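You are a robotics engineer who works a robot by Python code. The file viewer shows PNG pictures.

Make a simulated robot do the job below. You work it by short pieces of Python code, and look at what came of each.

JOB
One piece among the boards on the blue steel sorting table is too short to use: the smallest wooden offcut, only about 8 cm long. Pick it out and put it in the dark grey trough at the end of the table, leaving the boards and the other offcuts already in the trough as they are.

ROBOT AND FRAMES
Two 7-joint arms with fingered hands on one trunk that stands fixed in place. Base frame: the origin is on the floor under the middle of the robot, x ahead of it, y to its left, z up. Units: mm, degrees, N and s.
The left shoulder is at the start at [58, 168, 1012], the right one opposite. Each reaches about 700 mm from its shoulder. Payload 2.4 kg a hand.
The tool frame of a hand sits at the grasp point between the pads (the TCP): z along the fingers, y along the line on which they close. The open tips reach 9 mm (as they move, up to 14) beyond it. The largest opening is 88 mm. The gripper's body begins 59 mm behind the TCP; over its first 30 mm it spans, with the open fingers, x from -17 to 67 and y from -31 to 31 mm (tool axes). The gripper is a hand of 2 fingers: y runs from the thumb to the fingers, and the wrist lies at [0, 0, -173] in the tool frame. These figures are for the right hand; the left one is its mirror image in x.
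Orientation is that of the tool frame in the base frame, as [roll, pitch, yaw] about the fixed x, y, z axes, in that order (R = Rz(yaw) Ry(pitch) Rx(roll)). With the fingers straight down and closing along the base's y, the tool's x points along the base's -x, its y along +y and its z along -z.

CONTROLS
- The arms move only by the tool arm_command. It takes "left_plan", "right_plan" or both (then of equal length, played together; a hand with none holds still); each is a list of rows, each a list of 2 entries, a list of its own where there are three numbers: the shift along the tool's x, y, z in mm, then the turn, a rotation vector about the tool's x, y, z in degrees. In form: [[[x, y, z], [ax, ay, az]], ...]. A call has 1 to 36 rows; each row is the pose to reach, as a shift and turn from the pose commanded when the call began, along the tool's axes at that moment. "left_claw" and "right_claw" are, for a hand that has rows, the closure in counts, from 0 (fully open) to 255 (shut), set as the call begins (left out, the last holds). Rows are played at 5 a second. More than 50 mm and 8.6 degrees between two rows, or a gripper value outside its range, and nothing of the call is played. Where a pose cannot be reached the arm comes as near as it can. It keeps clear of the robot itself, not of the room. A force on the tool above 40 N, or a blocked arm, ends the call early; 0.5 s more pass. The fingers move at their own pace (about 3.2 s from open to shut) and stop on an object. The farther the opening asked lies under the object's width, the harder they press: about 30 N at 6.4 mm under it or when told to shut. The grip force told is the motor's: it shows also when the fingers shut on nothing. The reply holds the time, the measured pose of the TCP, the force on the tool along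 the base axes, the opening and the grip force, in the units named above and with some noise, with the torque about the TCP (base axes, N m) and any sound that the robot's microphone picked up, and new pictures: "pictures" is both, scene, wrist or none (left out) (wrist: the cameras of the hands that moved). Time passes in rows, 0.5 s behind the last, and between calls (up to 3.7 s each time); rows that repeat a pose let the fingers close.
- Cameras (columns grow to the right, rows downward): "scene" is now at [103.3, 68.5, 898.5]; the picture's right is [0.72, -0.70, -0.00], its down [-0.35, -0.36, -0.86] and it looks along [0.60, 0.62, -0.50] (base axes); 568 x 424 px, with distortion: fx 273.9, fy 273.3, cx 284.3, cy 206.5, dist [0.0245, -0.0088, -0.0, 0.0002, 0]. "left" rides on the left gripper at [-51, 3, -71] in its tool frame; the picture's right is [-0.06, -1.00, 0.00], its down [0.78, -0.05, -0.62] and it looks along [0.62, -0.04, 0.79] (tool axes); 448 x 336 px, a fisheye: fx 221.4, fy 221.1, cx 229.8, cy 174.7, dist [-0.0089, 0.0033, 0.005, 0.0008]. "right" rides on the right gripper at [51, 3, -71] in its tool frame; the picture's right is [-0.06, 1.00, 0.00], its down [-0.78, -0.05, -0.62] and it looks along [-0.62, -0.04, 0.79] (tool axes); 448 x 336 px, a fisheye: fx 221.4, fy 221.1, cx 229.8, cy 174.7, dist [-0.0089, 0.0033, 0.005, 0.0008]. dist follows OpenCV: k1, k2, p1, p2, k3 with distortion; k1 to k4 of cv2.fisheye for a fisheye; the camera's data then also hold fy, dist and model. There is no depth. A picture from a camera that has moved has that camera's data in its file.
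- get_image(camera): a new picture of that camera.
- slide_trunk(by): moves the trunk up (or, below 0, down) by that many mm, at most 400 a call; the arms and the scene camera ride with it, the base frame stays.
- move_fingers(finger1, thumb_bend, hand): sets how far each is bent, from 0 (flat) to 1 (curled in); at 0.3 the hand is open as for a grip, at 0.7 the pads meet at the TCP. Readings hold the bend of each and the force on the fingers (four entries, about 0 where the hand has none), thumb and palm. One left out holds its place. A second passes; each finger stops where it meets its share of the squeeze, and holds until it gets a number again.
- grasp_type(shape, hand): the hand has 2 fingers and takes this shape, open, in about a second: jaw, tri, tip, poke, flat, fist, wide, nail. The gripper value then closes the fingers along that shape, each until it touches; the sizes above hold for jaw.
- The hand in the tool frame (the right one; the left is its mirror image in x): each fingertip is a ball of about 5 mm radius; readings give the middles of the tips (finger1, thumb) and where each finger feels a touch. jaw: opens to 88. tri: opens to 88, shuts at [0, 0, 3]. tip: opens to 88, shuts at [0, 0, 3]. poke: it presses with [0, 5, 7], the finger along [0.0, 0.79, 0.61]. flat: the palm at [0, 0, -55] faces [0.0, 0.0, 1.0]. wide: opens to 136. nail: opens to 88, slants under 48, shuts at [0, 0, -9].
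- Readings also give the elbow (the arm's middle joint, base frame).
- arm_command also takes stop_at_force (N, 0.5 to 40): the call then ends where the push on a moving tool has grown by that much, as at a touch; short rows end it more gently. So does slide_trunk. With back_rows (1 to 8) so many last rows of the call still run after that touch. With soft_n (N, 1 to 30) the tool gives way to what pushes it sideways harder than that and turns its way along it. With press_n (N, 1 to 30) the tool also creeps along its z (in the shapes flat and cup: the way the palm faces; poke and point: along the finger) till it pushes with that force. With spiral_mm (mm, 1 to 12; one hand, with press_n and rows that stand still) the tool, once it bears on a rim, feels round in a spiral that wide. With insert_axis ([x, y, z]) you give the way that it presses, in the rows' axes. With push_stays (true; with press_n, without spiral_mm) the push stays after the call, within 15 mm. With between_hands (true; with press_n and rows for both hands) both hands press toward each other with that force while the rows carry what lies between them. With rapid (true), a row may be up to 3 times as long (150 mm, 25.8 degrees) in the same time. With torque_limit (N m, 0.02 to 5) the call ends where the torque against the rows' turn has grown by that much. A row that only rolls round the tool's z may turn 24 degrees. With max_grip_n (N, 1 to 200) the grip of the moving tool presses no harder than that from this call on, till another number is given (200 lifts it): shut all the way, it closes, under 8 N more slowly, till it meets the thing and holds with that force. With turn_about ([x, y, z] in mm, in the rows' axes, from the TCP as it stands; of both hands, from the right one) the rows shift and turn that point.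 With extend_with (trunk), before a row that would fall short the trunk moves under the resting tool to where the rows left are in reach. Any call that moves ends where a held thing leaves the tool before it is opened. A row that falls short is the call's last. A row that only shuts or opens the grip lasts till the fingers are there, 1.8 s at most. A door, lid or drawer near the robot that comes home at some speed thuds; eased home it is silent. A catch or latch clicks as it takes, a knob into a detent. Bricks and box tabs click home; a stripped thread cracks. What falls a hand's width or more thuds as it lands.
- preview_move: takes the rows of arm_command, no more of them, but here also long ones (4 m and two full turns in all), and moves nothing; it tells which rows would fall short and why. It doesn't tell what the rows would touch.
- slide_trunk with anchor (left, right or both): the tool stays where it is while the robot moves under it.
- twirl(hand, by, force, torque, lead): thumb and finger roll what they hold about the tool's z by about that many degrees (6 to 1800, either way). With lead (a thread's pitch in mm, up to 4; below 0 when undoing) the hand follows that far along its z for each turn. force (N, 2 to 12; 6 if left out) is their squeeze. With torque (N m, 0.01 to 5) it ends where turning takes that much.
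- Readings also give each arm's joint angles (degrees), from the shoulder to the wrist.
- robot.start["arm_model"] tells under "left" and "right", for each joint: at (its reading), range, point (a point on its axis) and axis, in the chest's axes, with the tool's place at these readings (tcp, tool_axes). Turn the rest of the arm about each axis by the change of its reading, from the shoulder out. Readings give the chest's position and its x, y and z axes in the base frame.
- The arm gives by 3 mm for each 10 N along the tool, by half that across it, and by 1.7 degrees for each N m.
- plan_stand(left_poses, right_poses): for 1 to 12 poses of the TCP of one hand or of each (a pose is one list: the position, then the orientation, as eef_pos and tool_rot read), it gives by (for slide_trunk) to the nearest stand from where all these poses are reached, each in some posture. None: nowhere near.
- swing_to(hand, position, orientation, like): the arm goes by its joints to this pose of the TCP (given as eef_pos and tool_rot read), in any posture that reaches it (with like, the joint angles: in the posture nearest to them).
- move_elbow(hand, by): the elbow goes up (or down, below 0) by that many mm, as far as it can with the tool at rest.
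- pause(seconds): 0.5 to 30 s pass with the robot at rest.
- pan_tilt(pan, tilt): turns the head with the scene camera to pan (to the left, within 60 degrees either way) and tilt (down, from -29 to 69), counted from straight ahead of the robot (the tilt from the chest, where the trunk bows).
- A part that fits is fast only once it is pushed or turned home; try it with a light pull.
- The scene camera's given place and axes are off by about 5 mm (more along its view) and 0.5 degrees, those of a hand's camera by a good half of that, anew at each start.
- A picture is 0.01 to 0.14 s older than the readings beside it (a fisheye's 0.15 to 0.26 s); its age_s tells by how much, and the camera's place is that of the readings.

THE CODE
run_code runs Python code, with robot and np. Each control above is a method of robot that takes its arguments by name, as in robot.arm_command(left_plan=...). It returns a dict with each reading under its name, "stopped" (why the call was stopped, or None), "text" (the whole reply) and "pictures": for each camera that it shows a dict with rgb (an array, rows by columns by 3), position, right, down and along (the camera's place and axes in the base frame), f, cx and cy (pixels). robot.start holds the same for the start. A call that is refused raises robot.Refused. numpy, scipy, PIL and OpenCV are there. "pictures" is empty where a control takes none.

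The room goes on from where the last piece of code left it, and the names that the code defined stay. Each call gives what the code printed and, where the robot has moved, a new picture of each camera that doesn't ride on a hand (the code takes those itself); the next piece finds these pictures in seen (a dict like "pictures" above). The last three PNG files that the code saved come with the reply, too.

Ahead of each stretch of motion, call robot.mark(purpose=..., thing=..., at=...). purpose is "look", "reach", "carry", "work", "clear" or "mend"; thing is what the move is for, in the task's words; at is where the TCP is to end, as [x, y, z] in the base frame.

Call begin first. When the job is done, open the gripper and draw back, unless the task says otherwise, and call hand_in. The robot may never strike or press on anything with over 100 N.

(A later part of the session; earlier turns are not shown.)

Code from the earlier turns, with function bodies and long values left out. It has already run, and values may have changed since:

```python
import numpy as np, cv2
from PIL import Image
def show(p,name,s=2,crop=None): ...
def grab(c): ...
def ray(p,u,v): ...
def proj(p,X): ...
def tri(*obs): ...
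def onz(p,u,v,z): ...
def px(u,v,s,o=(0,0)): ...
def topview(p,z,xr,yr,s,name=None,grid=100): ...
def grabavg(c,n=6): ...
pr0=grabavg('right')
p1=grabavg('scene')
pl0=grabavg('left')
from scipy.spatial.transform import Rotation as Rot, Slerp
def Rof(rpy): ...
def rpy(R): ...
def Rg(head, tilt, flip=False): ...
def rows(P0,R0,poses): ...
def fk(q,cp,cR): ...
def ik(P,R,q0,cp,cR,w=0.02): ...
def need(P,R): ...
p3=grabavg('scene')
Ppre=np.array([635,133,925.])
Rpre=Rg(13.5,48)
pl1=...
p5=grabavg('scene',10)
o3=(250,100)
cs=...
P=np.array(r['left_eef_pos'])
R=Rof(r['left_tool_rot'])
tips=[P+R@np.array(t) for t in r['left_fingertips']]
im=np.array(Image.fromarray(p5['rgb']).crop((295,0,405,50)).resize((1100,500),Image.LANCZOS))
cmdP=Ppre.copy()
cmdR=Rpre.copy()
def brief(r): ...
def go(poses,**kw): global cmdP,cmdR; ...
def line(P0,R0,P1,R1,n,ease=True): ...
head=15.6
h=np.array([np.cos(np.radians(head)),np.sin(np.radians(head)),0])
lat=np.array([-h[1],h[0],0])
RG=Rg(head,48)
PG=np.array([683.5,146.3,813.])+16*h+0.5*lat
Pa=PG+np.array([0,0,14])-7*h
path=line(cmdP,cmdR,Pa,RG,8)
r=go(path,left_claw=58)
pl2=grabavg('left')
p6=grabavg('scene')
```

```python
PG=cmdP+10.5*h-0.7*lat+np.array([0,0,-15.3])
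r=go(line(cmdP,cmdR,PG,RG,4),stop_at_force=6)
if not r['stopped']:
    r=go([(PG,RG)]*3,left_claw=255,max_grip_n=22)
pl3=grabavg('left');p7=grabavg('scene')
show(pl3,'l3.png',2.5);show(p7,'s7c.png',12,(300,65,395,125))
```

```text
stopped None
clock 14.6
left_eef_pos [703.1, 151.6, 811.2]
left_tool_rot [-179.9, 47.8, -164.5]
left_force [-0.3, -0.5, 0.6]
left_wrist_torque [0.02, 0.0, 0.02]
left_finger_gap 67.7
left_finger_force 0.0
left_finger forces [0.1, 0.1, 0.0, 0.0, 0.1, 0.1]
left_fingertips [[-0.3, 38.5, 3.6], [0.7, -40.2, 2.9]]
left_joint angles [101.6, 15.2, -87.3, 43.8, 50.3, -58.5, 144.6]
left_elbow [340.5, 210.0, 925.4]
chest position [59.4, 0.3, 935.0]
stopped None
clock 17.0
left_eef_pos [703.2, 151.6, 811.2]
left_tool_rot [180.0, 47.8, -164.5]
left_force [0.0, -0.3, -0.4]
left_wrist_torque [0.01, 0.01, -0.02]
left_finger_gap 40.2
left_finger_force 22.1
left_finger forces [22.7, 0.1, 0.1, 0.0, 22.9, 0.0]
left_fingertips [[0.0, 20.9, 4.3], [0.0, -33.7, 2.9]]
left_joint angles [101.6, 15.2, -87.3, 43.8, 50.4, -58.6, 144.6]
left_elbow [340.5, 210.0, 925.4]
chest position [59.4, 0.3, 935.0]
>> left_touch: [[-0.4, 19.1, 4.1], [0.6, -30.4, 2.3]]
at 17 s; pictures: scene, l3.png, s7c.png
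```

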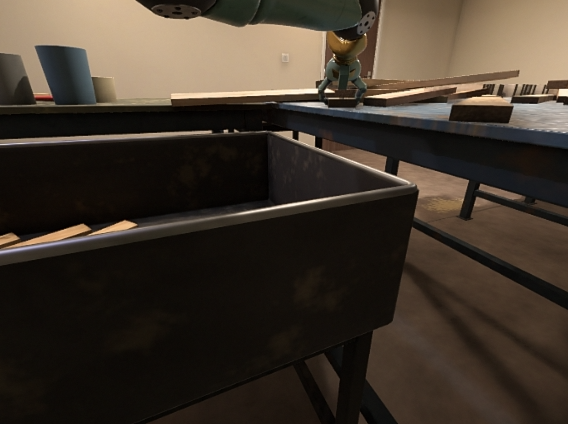

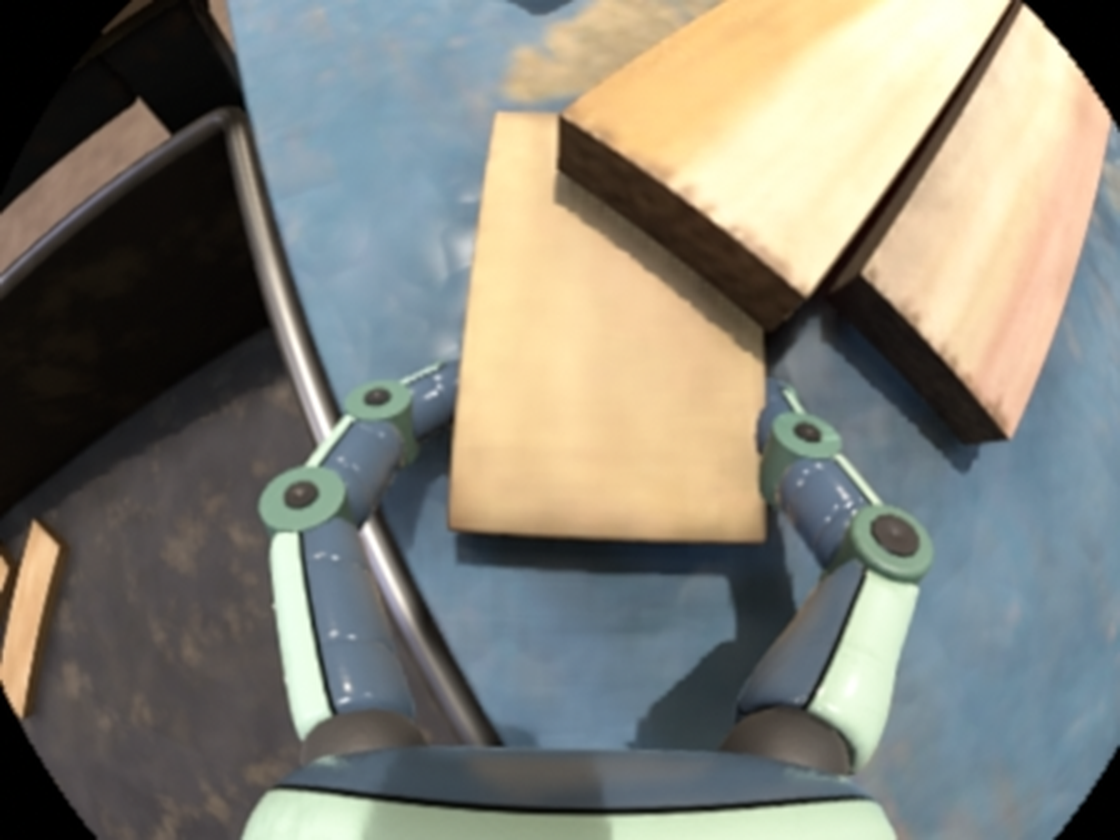

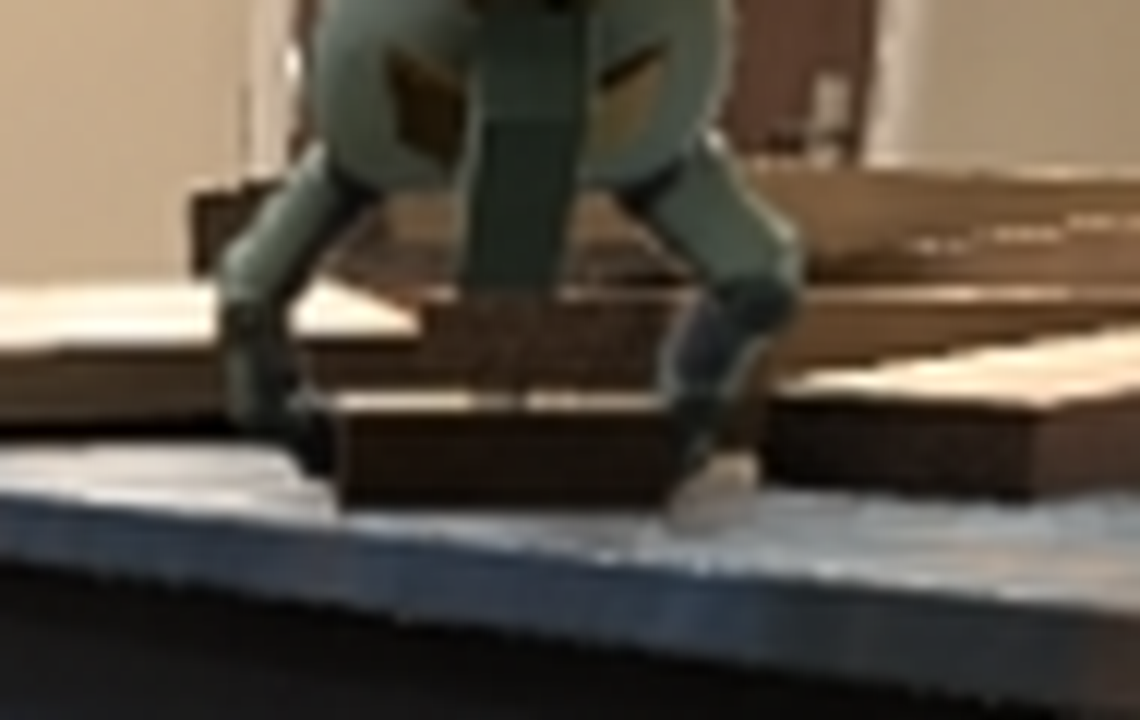

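```python
d=np.array([np.cos(np.radians(158)),np.sin(np.radians(158)),0])
Pout=PG+52*d+np.array([0,0,1.0])
robot.mark(purpose="carry",thing="smallest wooden offcut",at=Pout.round().tolist())
r=go(line(cmdP,cmdR,Pout,RG,10))
pl4=grabavg('left');p8=grabavg('scene')
show(pl4,'l4.png',2.5);show(p8,'s8c.png',10,(280,60,400,125))
topview(pl4,813,(620,800),(60,230),5,'t5.png',grid=10)
```

```text
stopped None
clock 19.9
left_eef_pos [654.8, 170.9, 811.9]
left_tool_rot [-179.9, 47.8, -164.5]
left_force [0.4, -0.4, -0.2]
left_wrist_torque [0.0, 0.03, -0.02]
left_finger_gap 40.2
left_finger_force 21.8
left_finger forces [22.8, 0.1, 0.0, 0.0, 22.8, 0.0]
left_fingertips [[0.0, 20.9, 4.3], [0.0, -33.7, 2.9]]
left_joint angles [103.0, 30.4, -90.6, 72.0, 47.5, -66.0, 156.8]
left_elbow [321.7, 282.7, 935.1]
chest position [59.2, 0.5, 935.2]
>> left_touch: [[-0.2, 18.9, 3.8], [-0.3, -30.4, 3.1]]
at 20 s; pictures: scene, l4.png, s8c.png, t5.png
```

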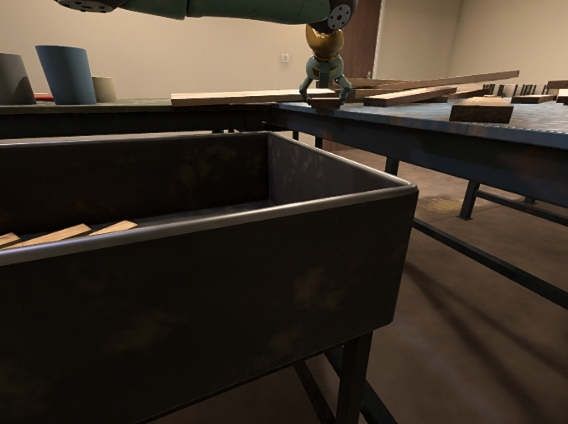

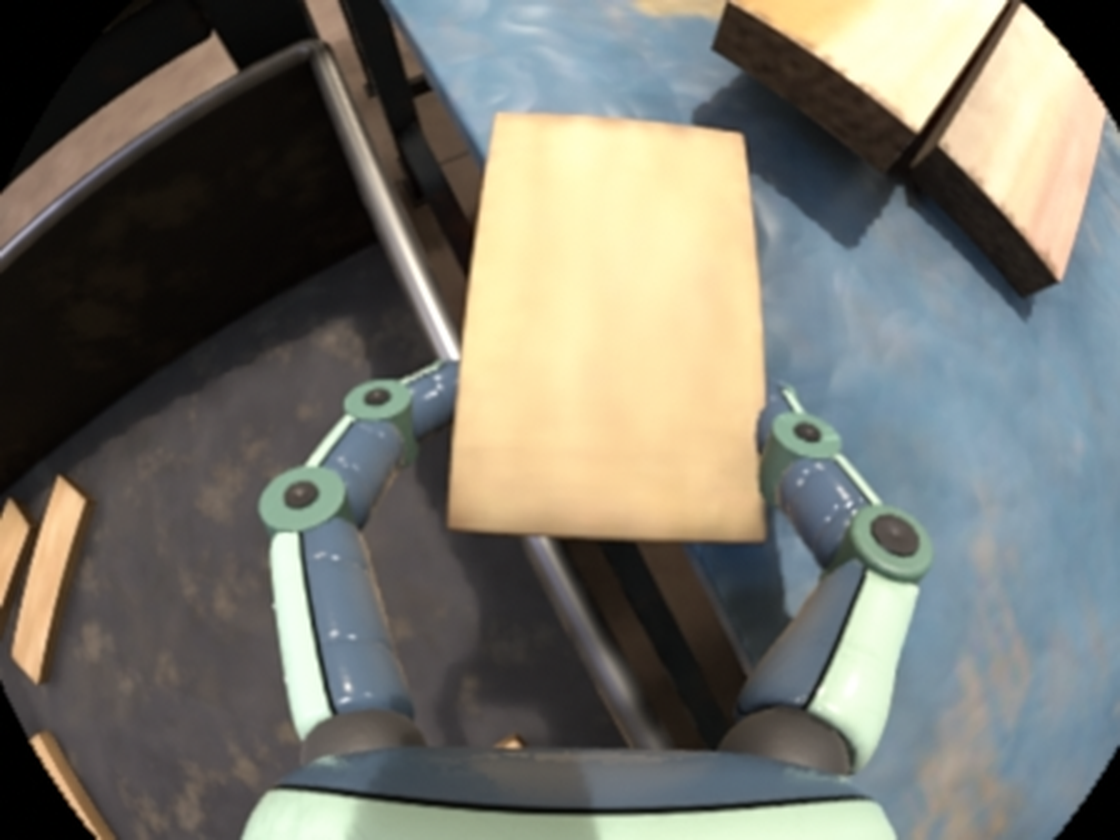

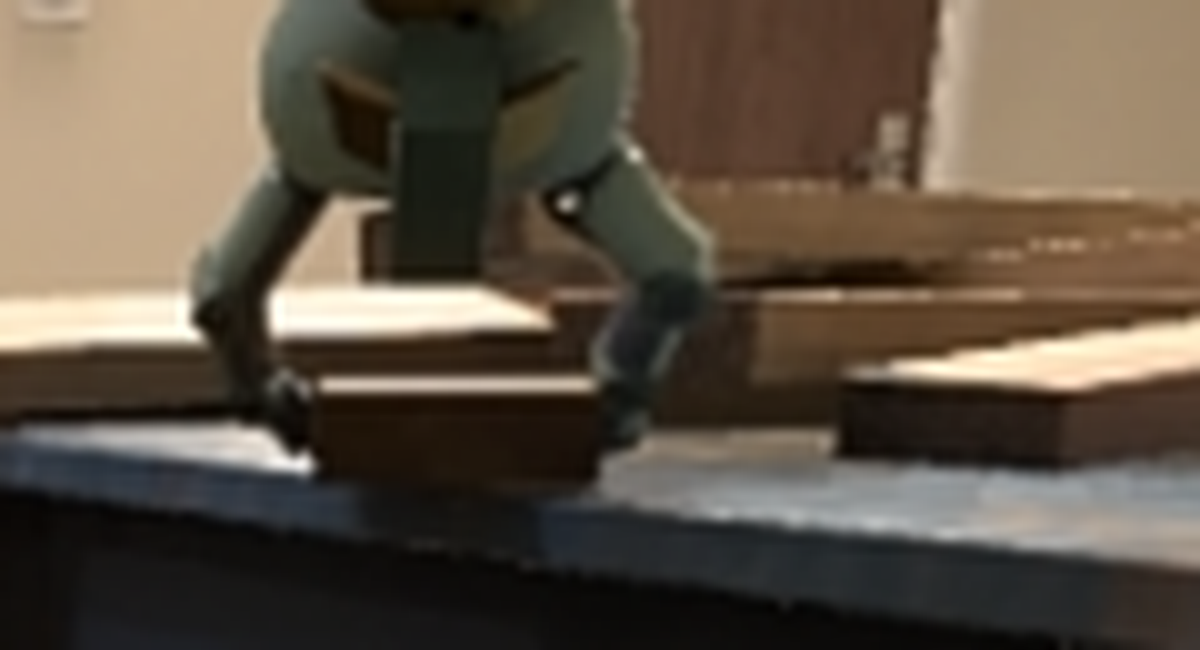

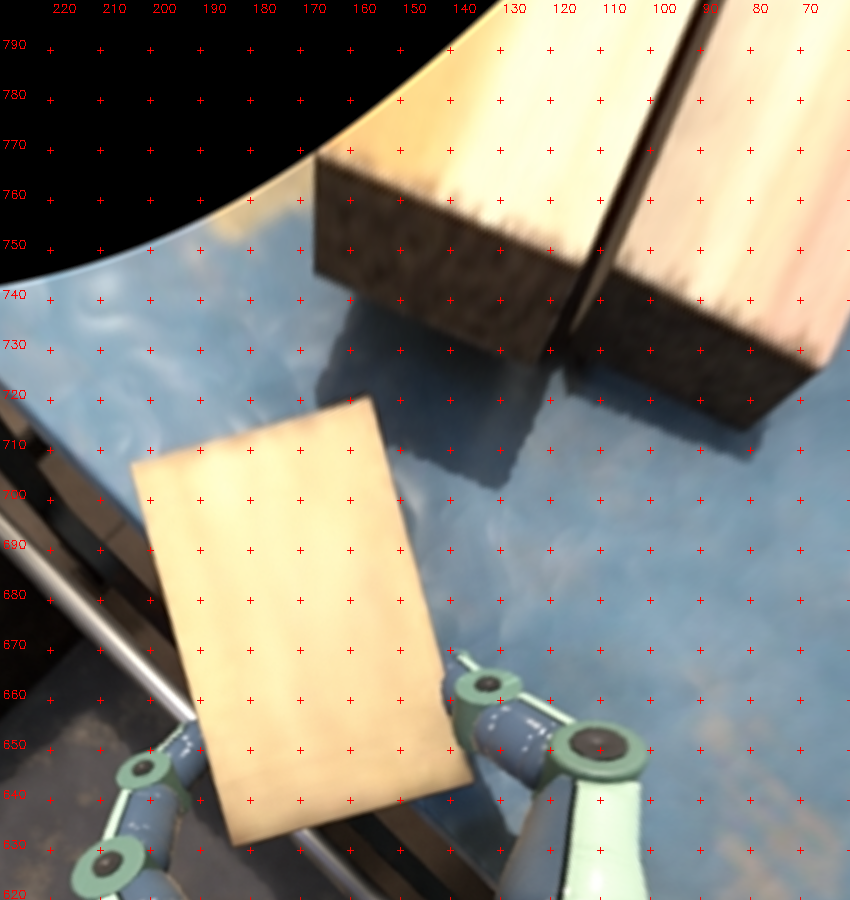

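```python
print(tri((pl0,*px(724,50,2.5)),(pr0,*px(818,151,2.5))))
print(tri((pl1,*px(488,661,2.5)),(pr0,*px(737,254,2.5))),tri((pl1,*px(523,703,2.5)),(pr0,*px(702,230,2.5))))
print(tri((pl0,*px(402,82,2.5)),(pl1,*px(96,648,2.5)),(pr0,*px(1058,152,2.5))))
print(tri((pl0,*px(409,128,2.5)),(pl1,*px(99,695,2.5)),(pr0,*px(1062,110,2.5))))
A=np.array([465,13,731.]);B=tri((pl1,*px(324,153,2.5)),(p1,*px(288,367,2)))[0];C=np.array([350,798,731.]);D=onz(pl0,*px(465,428,2.5),731)
print(B,D)
rim=np.vstack([np.linspace(a,b,80) for a,b in ((A,B),(B,C),(C,D),(D,A))])
walls=np.vstack([rim-[0,0,dz] for dz in range(0,190,15)])
cp=np.array(r['chest position']);cR=np.array(r['chest axes']).T;qn=np.array(r['left_joint angles'])
def bez(ps,s):
    ps=[np.array(p,float) for p in ps]
    while len(ps)>1: ps=[a+(b-a)*s for a,b in zip(ps[:-1],ps[1:])]
    return ps[0]
def carry(Pe,hd,n=16):
    out=[]
    for i in range(1,n+1):
        s=i/n;s=s*s*(3-2*s)
        P=bez([cmdP,cmdP+[-70,70,35],[Pe[0],Pe[1],840],Pe],s)
        u=min(1,s/0.7);u=1-(1-u)**1.5
        out.append((P,Rg(head+(hd-head)*u,48)))
    return out
for Pe in ([500,350,552],[470,380,552],[520,330,552],[450,340,552]):
  for hd in (0,-15,-30,-45):
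    q=qn.copy();path=carry(Pe,hd,12);q7=[]
    for P,R in path:
        q,e=ik(P,R,q,cp,cR);q7.append(q[6])
    J=fk(q,cp,cR)[2]
    cl=[np.linalg.norm(np.linspace(a,b,20)[:,None]-walls[None],axis=2).min().round() for a,b in ((J[1],J[3]),(J[3],J[5]),(J[5],P))]
    print(Pe,hd,q.round(),round(e,1),'q7max',round(max(q7)),'elbow',J[3].round(),cl,robot.preview_move(left_plan=rows(cmdP,cmdR,path))['text'].splitlines()[0][:160])
```

```text
(array([380.8, 228.7, 554.1]), [0.6, 0.6])
(array([494.8, 149.8, 552.9]), [0.4, 0.4]) (array([468. , 111.6, 554.8]), [0.8, 0.8])
(array([330.8, 557.9, 555.5]), [2.3, 2.2, 1.9])
(array([278.5, 549.4, 555.9]), [1.0, 3.6, 3.7])
[802.6 350.6 729.5] [ 16. 465. 731.]
[500, 350, 552] 0 [ 56.  62. -83.  79.   6. -17. 171.] 0.0 q7max 171 elbow [181. 394. 826.] [np.float64(114.0), np.float64(108.0), np.float64(171.0)] every row is in reach
[500, 350, 552] -15 [  74.   61. -111.   71.   70.    6.  109.] 0.0 q7max 156 elbow [205. 392. 852.] [np.float64(140.0), np.float64(134.0), np.float64(198.0)] every row is in reach
[500, 350, 552] -30 [ 50.  58. -67.  60. 140. -26.  10.] 0.0 q7max 155 elbow [183. 384. 808.] [np.float64(97.0), np.float64(99.0), np.float64(213.0)] every row is in reach
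[500, 350, 552] -45 [ 55.  52. -67.  41. 143. -48.  -7.] 0.0 q7max 154 elbow [211. 363. 801.] [np.float64(93.0), np.float64(96.0), np.float64(212.0)] every row is in reach
[470, 380, 552] 0 [ 47.  68. -74.  81.   2. -13. 172.] 0.0 q7max 172 elbow [153. 407. 831.] [np.float64(114.0), np.float64(104.0), np.float64(171.0)] every row is in reach
[470, 380, 552] -15 [ 39.  66. -60.  73. 123. -10.  36.] 0.0 q7max 156 elbow [146. 404. 819.] [np.float64(101.0), np.float64(97.0), np.float64(198.0)] every row is in reach
[470, 380, 552] -30 [ 48.  64. -71.  61. 154. -27.  -3.] 0.0 q7max 155 elbow [166. 399. 822.] [np.float64(108.0), np.float64(107.0), np.float64(213.0)] every row is in reach
[470, 380, 552] -45 [ 53.  57. -71.  43. 152. -49. -14.] 0.0 q7max 154 elbow [193. 379. 810.] [np.float64(100.0), np.float64(102.0), np.float64(212.0)] every row is in reach
[520, 330, 552] 0 [ 60.  58. -85.  76.  10. -19. 168.] 0.0 q7max 168 elbow [199. 382. 820.] [np.float64(111.0), np.float64(109.0), np.float64(171.0)] every row is in reach
[520, 330, 552] -15 [  70.   58. -102.   69.   64.    1.  113.] 0.0 q7max 156 elbow [213. 382. 839.] [np.float64(129.0), np.float64(128.0), np.float64(185.0)] every row is in reach
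[520, 330, 552] -30 [ 52.  54. -66.  58. 132. -26.  17.] 0.0 q7max 155 elbow [197. 372. 801.] [np.float64(92.0), np.float64(94.0), np.float64(185.0)] every row is in reach
[520, 330, 552] -45 [ 57.  47. -65.  39. 138. -47.  -4.] 0.0 q7max 154 elbow [225. 348. 795.] [np.float64(89.0), np.float64(92.0), np.float64(185.0)] every row is in reach
[450, 340, 552] 0 [ 36.  68. -64.  92.  -1. -22. 172.] 0.0 q7max 172 elbow [136. 409. 823.] [np.float64(102.0), np.float64(83.0), np.float64(129.0)] every row is in reach
[450, 340, 552] -15 [ 41.  70. -70.  86.  20.  -4. 144.] 0.0 q7max 156 elbow [140. 412. 833.] [np.float64(114.0), np.float64(97.0), np.float64(155.0)] every row is in reach
[450, 340, 552] -30 [ 42.  68. -68.  77. 148. -16.   5.] 0.0 q7max 155 elbow [146. 409. 829.] [np.float64(111.0), np.float64(103.0), np.float64(186.0)] every row is in reach
[450, 340, 552] -45 [ 51.  65. -76.  65. 155. -35. -11.] 0.0 q7max 155 elbow [167. 400. 827.] [np.float64(113.0), np.float64(111.0), np.float64(219.0)] every row is in reach
at 20 s; pictures: scene
```

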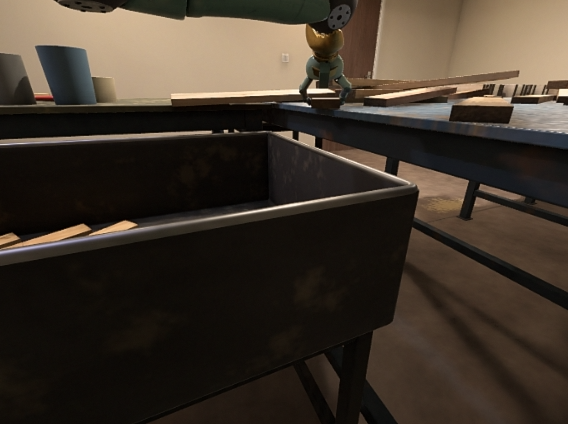

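```python
robot.mark(purpose="carry",thing="smallest wooden offcut",at=[515,345,552])
path=carry([515,345,588],-4,17)
print(np.linalg.norm(np.diff([cmdP]+[p for p,_ in path],axis=0),axis=1).round())
print(robot.preview_move(left_plan=rows(cmdP,cmdR,path+[(np.array([515,345,546.]),path[-1][1])]))['text'])
r=go(path)
pl5=grabavg('left');p9=grabavg('scene')
show(pl5,'l5.png',2.5);show(p9,'s9.png',2)
pr1=grabavg('right');show(pr1,'r1.png',2.5)
```

```text
[ 3.  9. 14. 18. 21. 24. 25. 26. 28. 30. 33. 35. 36. 35. 30. 20.  7.]
every row is in reach
left fingertips at the last pose, as now bent (base frame): [[519.0, 366.0, 543.0], [515.0, 312.0, 544.0]]
stopped None
clock 23.7
left_eef_pos [514.9, 345.7, 588.9]
left_tool_rot [-179.8, 47.9, 176.1]
left_force [0.2, 0.5, -0.4]
left_wrist_torque [0.01, 0.03, 0.0]
left_finger_gap 40.1
left_finger_force 22.0
left_finger forces [22.9, 0.0, 0.1, 0.0, 22.9, 0.0]
left_fingertips [[0.0, 20.9, 4.3], [0.0, -33.7, 2.9]]
left_joint angles [65.3, 65.7, -88.0, 83.3, 24.5, -16.0, 153.3]
left_elbow [184.1, 402.8, 850.8]
chest position [57.4, 1.2, 933.7]
>> left_touch: [[0.0, 19.2, 4.2], [-0.1, -30.8, 3.1]]
at 24 s; pictures: scene, l5.png, s9.png, r1.png
```

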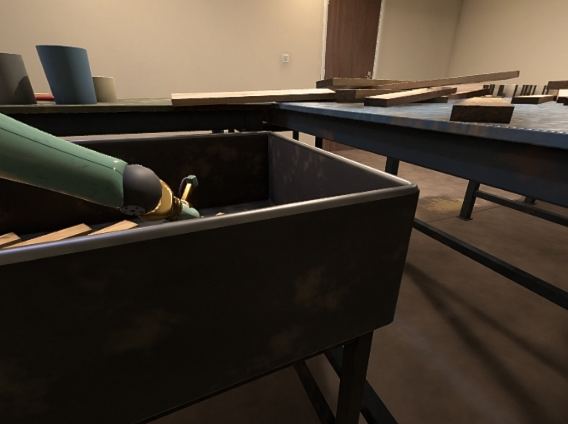

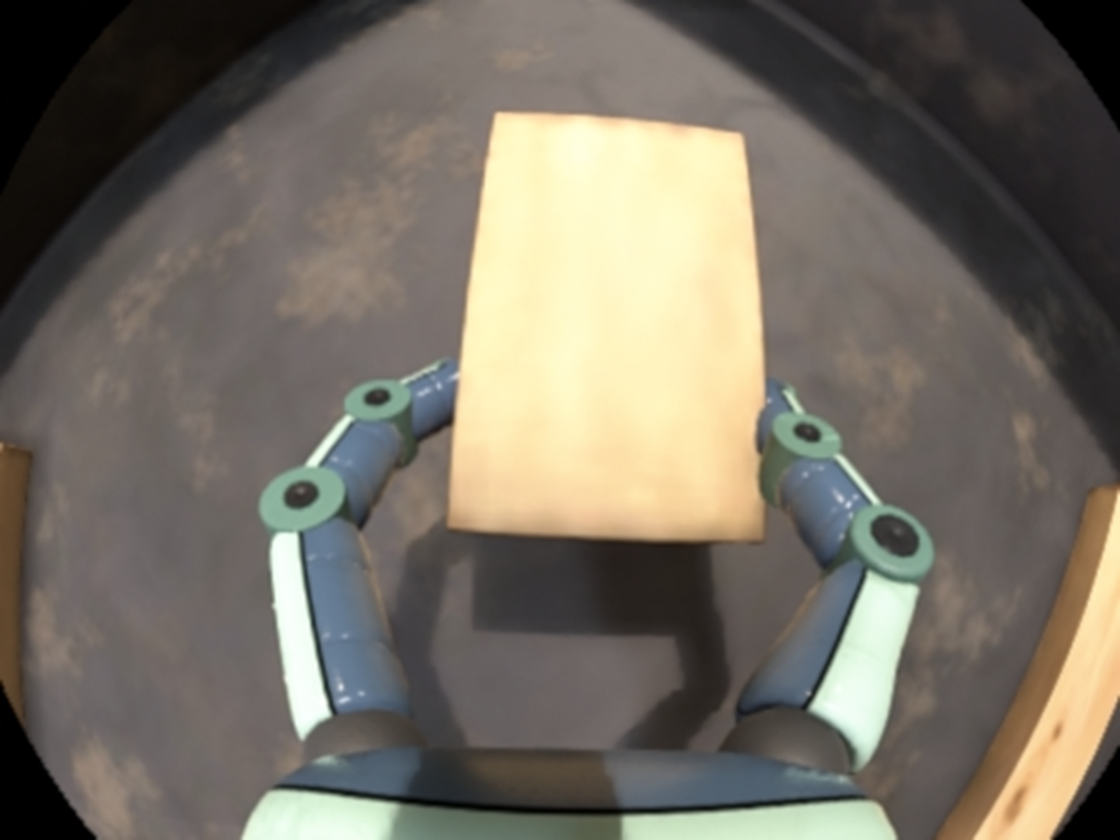

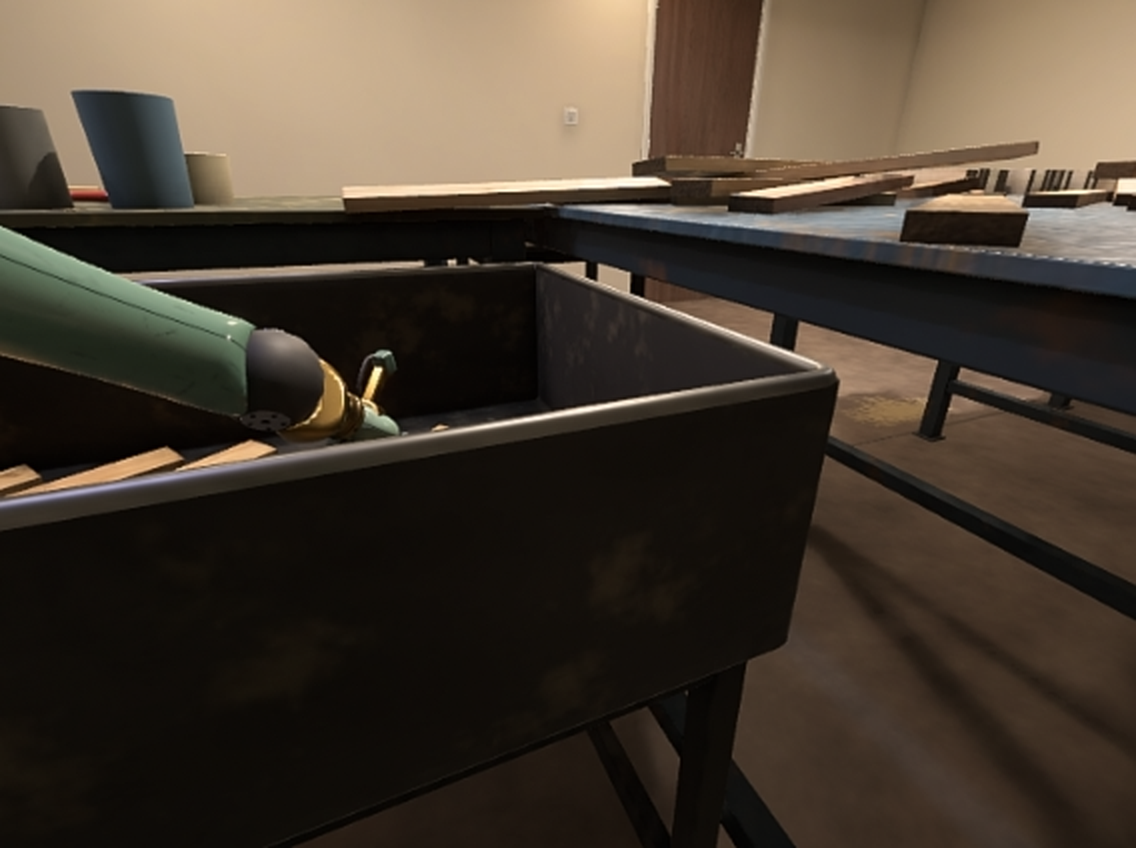

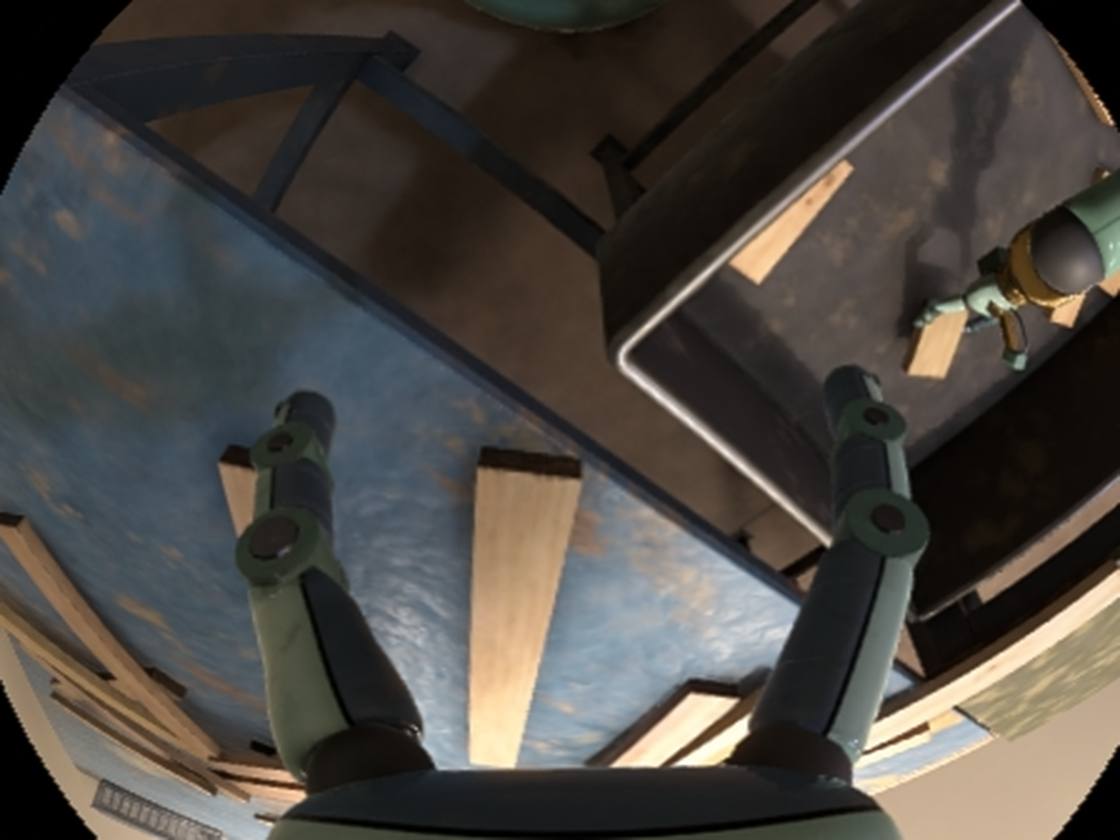

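```python
RP=cmdR.copy()
r=go(line(cmdP,cmdR,np.array([515,345,545.]),RP,11,ease=False),stop_at_force=3)
print(r['text'][:300])
pl6=grabavg('left');show(pl6,'l6.png',2.5)
```

```text
stopped stopped in row 11 (left hand): the force on the tool changed by as much as was asked; the commanded pose now lies on the row's line, as far along as the tool got
clock 26.3
left_eef_pos [514.5, 344.5, 553.1]
left_tool_rot [-179.8, 47.9, 176.0]
left_force [-0.2, 0.4, -0.6]
left_wrist_torque [-0.02, -0.02, -0.05]
left_finger_gap 40.1
left_finger_force 21.7
left_finger forces [23.1, 0.0, 0.1, 0.1, 23.5, 0.1]
left_fingertips [[0.0, 20.9, 4.3], [0.0, -33.7, 2.9]]
left_joint angles [55.3, 60.5, -78.7, 75.6, 22.6, -13.0, 149.9]
left_elbow [182.8, 390.2, 817.9]
chest position [57.2, 1.0, 934.2]
>> left_touch: [[-0.2, 19.1, 4.1], [-0.4, -31.3, 2.8]]
>> stopped in row 11 (left hand): the force on the tool changed by as much as was asked; the commanded pose now lies on the row's line, as far along as the tool got
clock: 26.3
left_eef_pos: [514.5, 344.5, 553.1]
left_tool_rot: [-179.8, 47.9, 176.0]
left_force: [-0.2, 0.4, -0.6]
left_wrist_torque: [-0.02, -0.02, -0.05]
left_finger_gap: 40.1
left_finger_force: 21.7
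left_shape: jaw
left_bend: [0.56, 0.47]
left_finger forces: [23.1, 0.0, 0.1, 0.1, 23.5, 0.1]
left_
at 26 s; pictures: scene, l6.png
```

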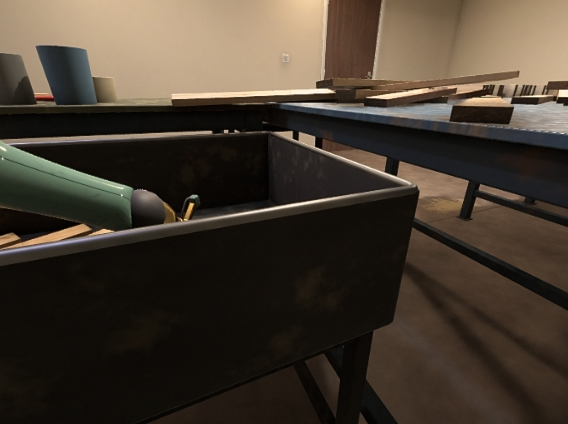

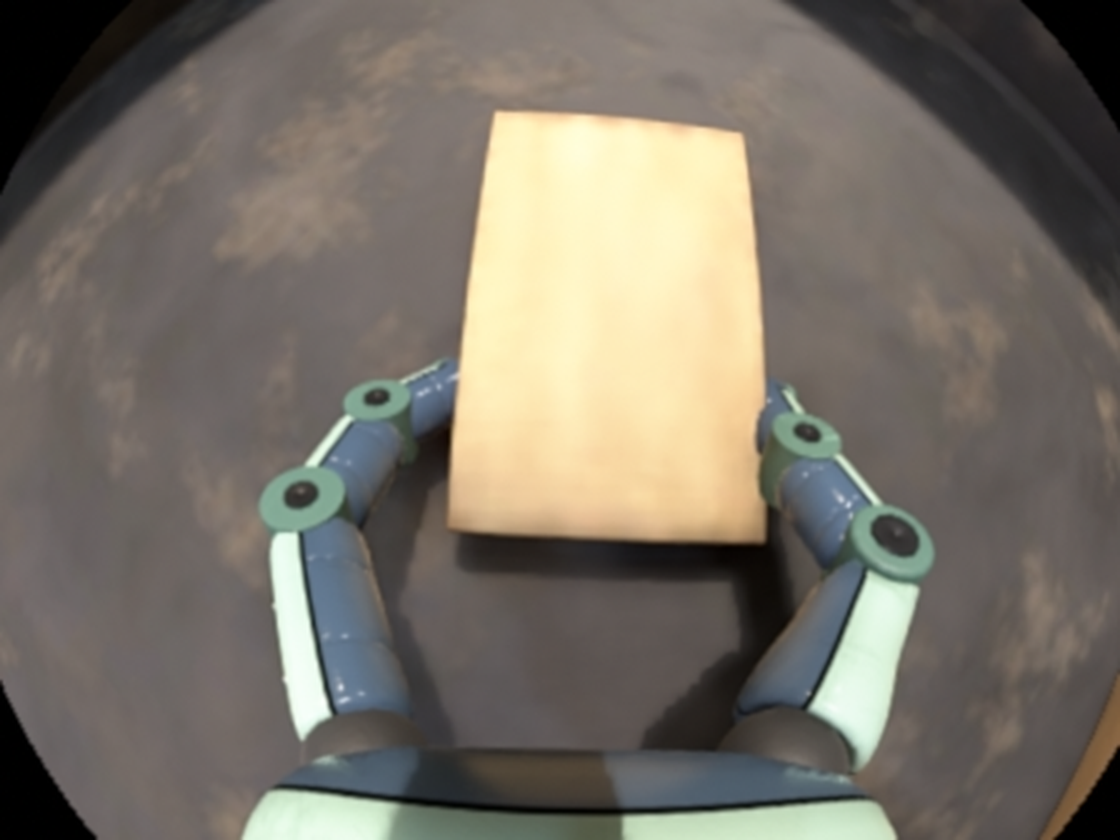

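```python
Pend=np.array([490,340,860.])
robot.mark(purpose="clear",thing="smallest wooden offcut",at=Pend.tolist())
print(robot.preview_move(left_plan=rows(cmdP,cmdR,line(cmdP,cmdR,Pend,RP,12)))['text'])
r=go([(cmdP,cmdR)]*2,left_claw=0)
if r['left_finger_gap']>60:
    r=go(line(cmdP,cmdR,Pend,RP,12))
pl7=grabavg('left');show(pl7,'l7.png',2.5)
p10=grabavg('scene')
a=topview(pl7,555,(100,750),(50,850),0.8);b=topview(pr0,555,(100,750),(50,850),0.8)
Image.fromarray(np.hstack([b,a])).save('cmp_trough.png')
Image.fromarray(np.vstack([p5['rgb'][35:140],p10['rgb'][35:140]])).resize((1420,525),Image.LANCZOS).save('cmp_table.png')
```

```text
every row is in reach
left fingertips at the last pose, as now bent (base frame): [[494.0, 360.0, 857.0], [490.0, 307.0, 858.0]]
stopped None
clock 27.8
left_eef_pos [514.6, 344.7, 553.3]
left_tool_rot [-179.8, 47.9, 176.0]
left_force [0.2, -1.0, 0.0]
left_wrist_torque [0.03, 0.02, -0.01]
left_finger_gap 87.4
left_finger_force 0.1
left_finger forces [0.0, 0.0, 0.0, 0.1, 0.0, 0.0]
left_fingertips [[-0.5, 49.0, 2.8], [-0.4, -50.4, 2.7]]
left_joint angles [55.3, 60.5, -78.7, 75.6, 22.6, -12.9, 149.9]
left_elbow [182.8, 390.2, 817.9]
chest position [57.2, 1.1, 934.2]
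stopped None
clock 30.5
left_eef_pos [487.9, 339.9, 860.6]
left_tool_rot [-179.8, 47.9, 176.0]
left_force [0.3, 0.1, -0.2]
left_wrist_torque [0.0, 0.02, 0.03]
left_finger_gap 86.5
left_finger_force 0.1
left_finger forces [0.0, 0.0, 0.0, 0.1, 0.1, 0.0]
left_fingertips [[-0.5, 49.0, 2.8], [0.3, -48.8, 3.1]]
left_joint angles [89.6, 84.4, -66.1, 111.3, 72.8, -56.6, 117.0]
left_elbow [125.7, 434.4, 930.3]
chest position [57.0, 1.2, 934.2]
at 31 s; pictures: scene, l7.png, cmp_trough.png, cmp_table.png
```

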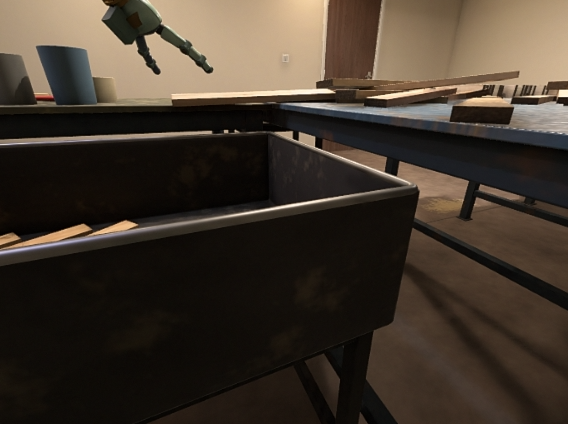

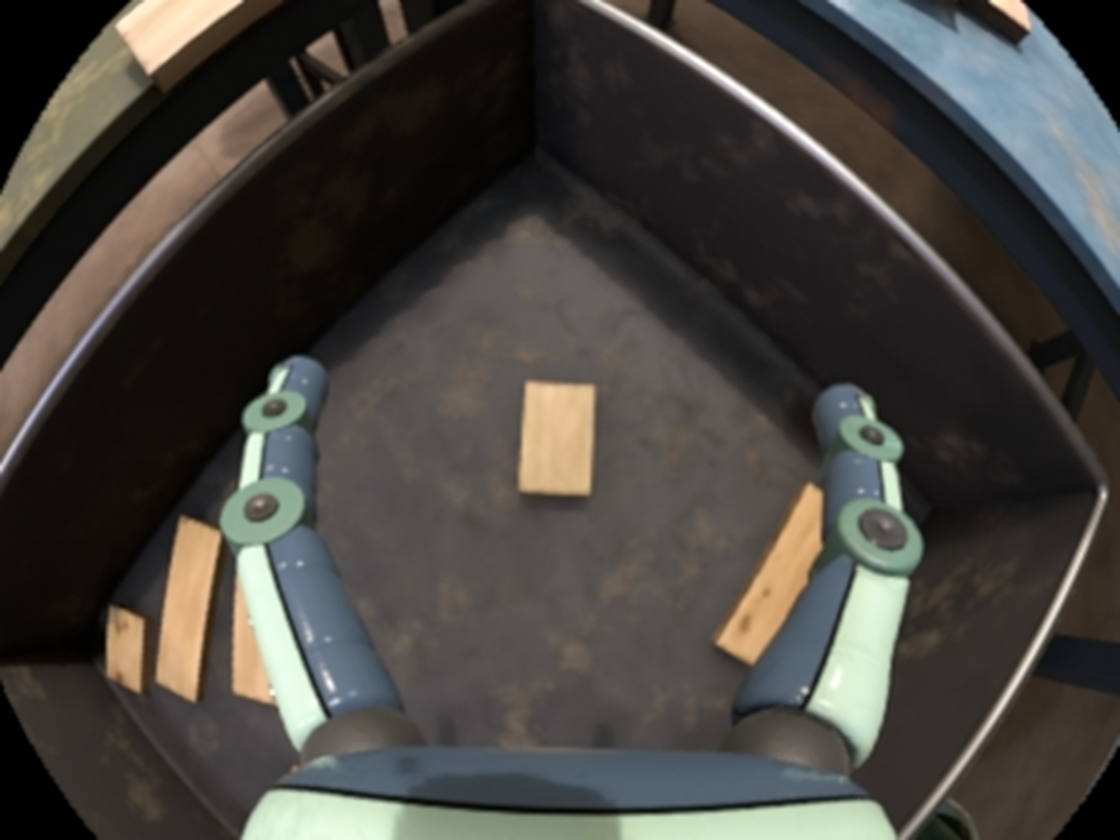

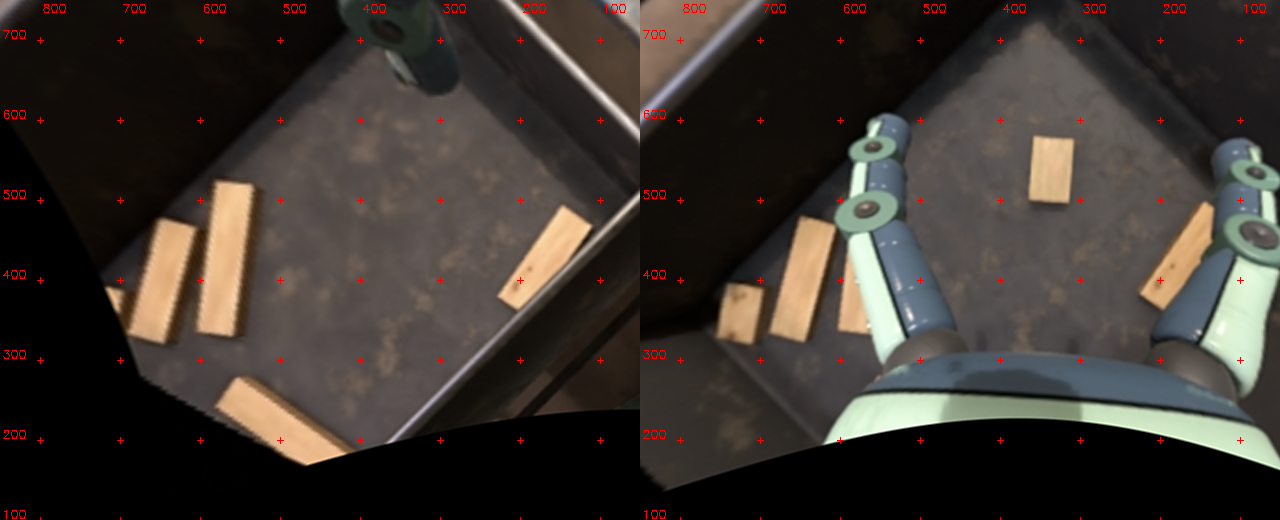

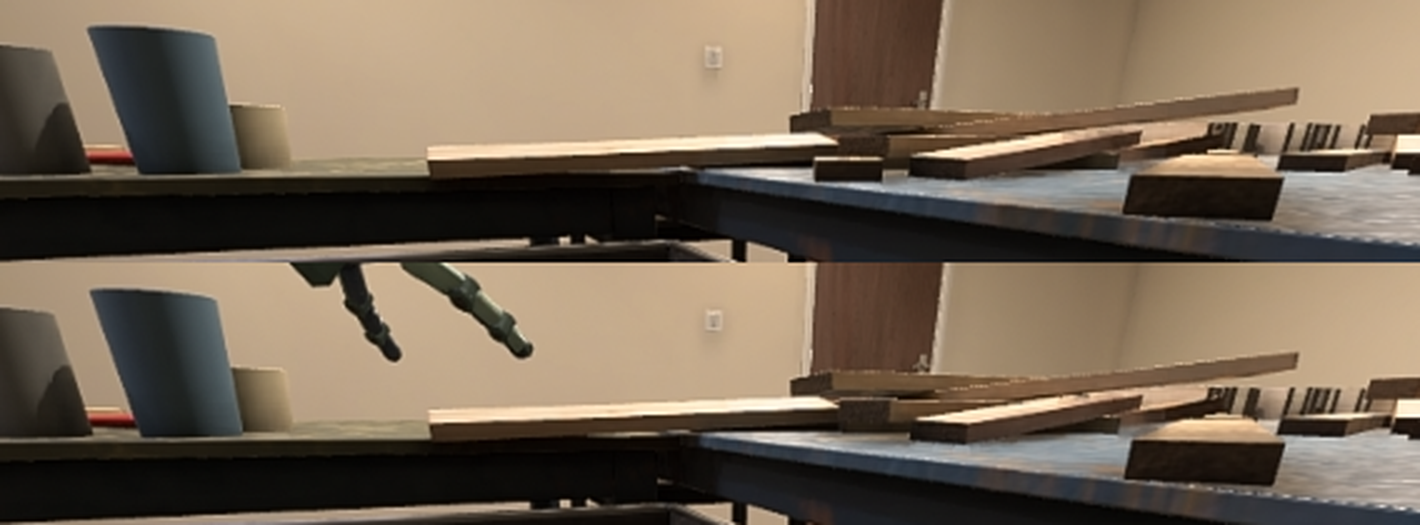

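Request:
hand_in()

```text
Handed in.
```

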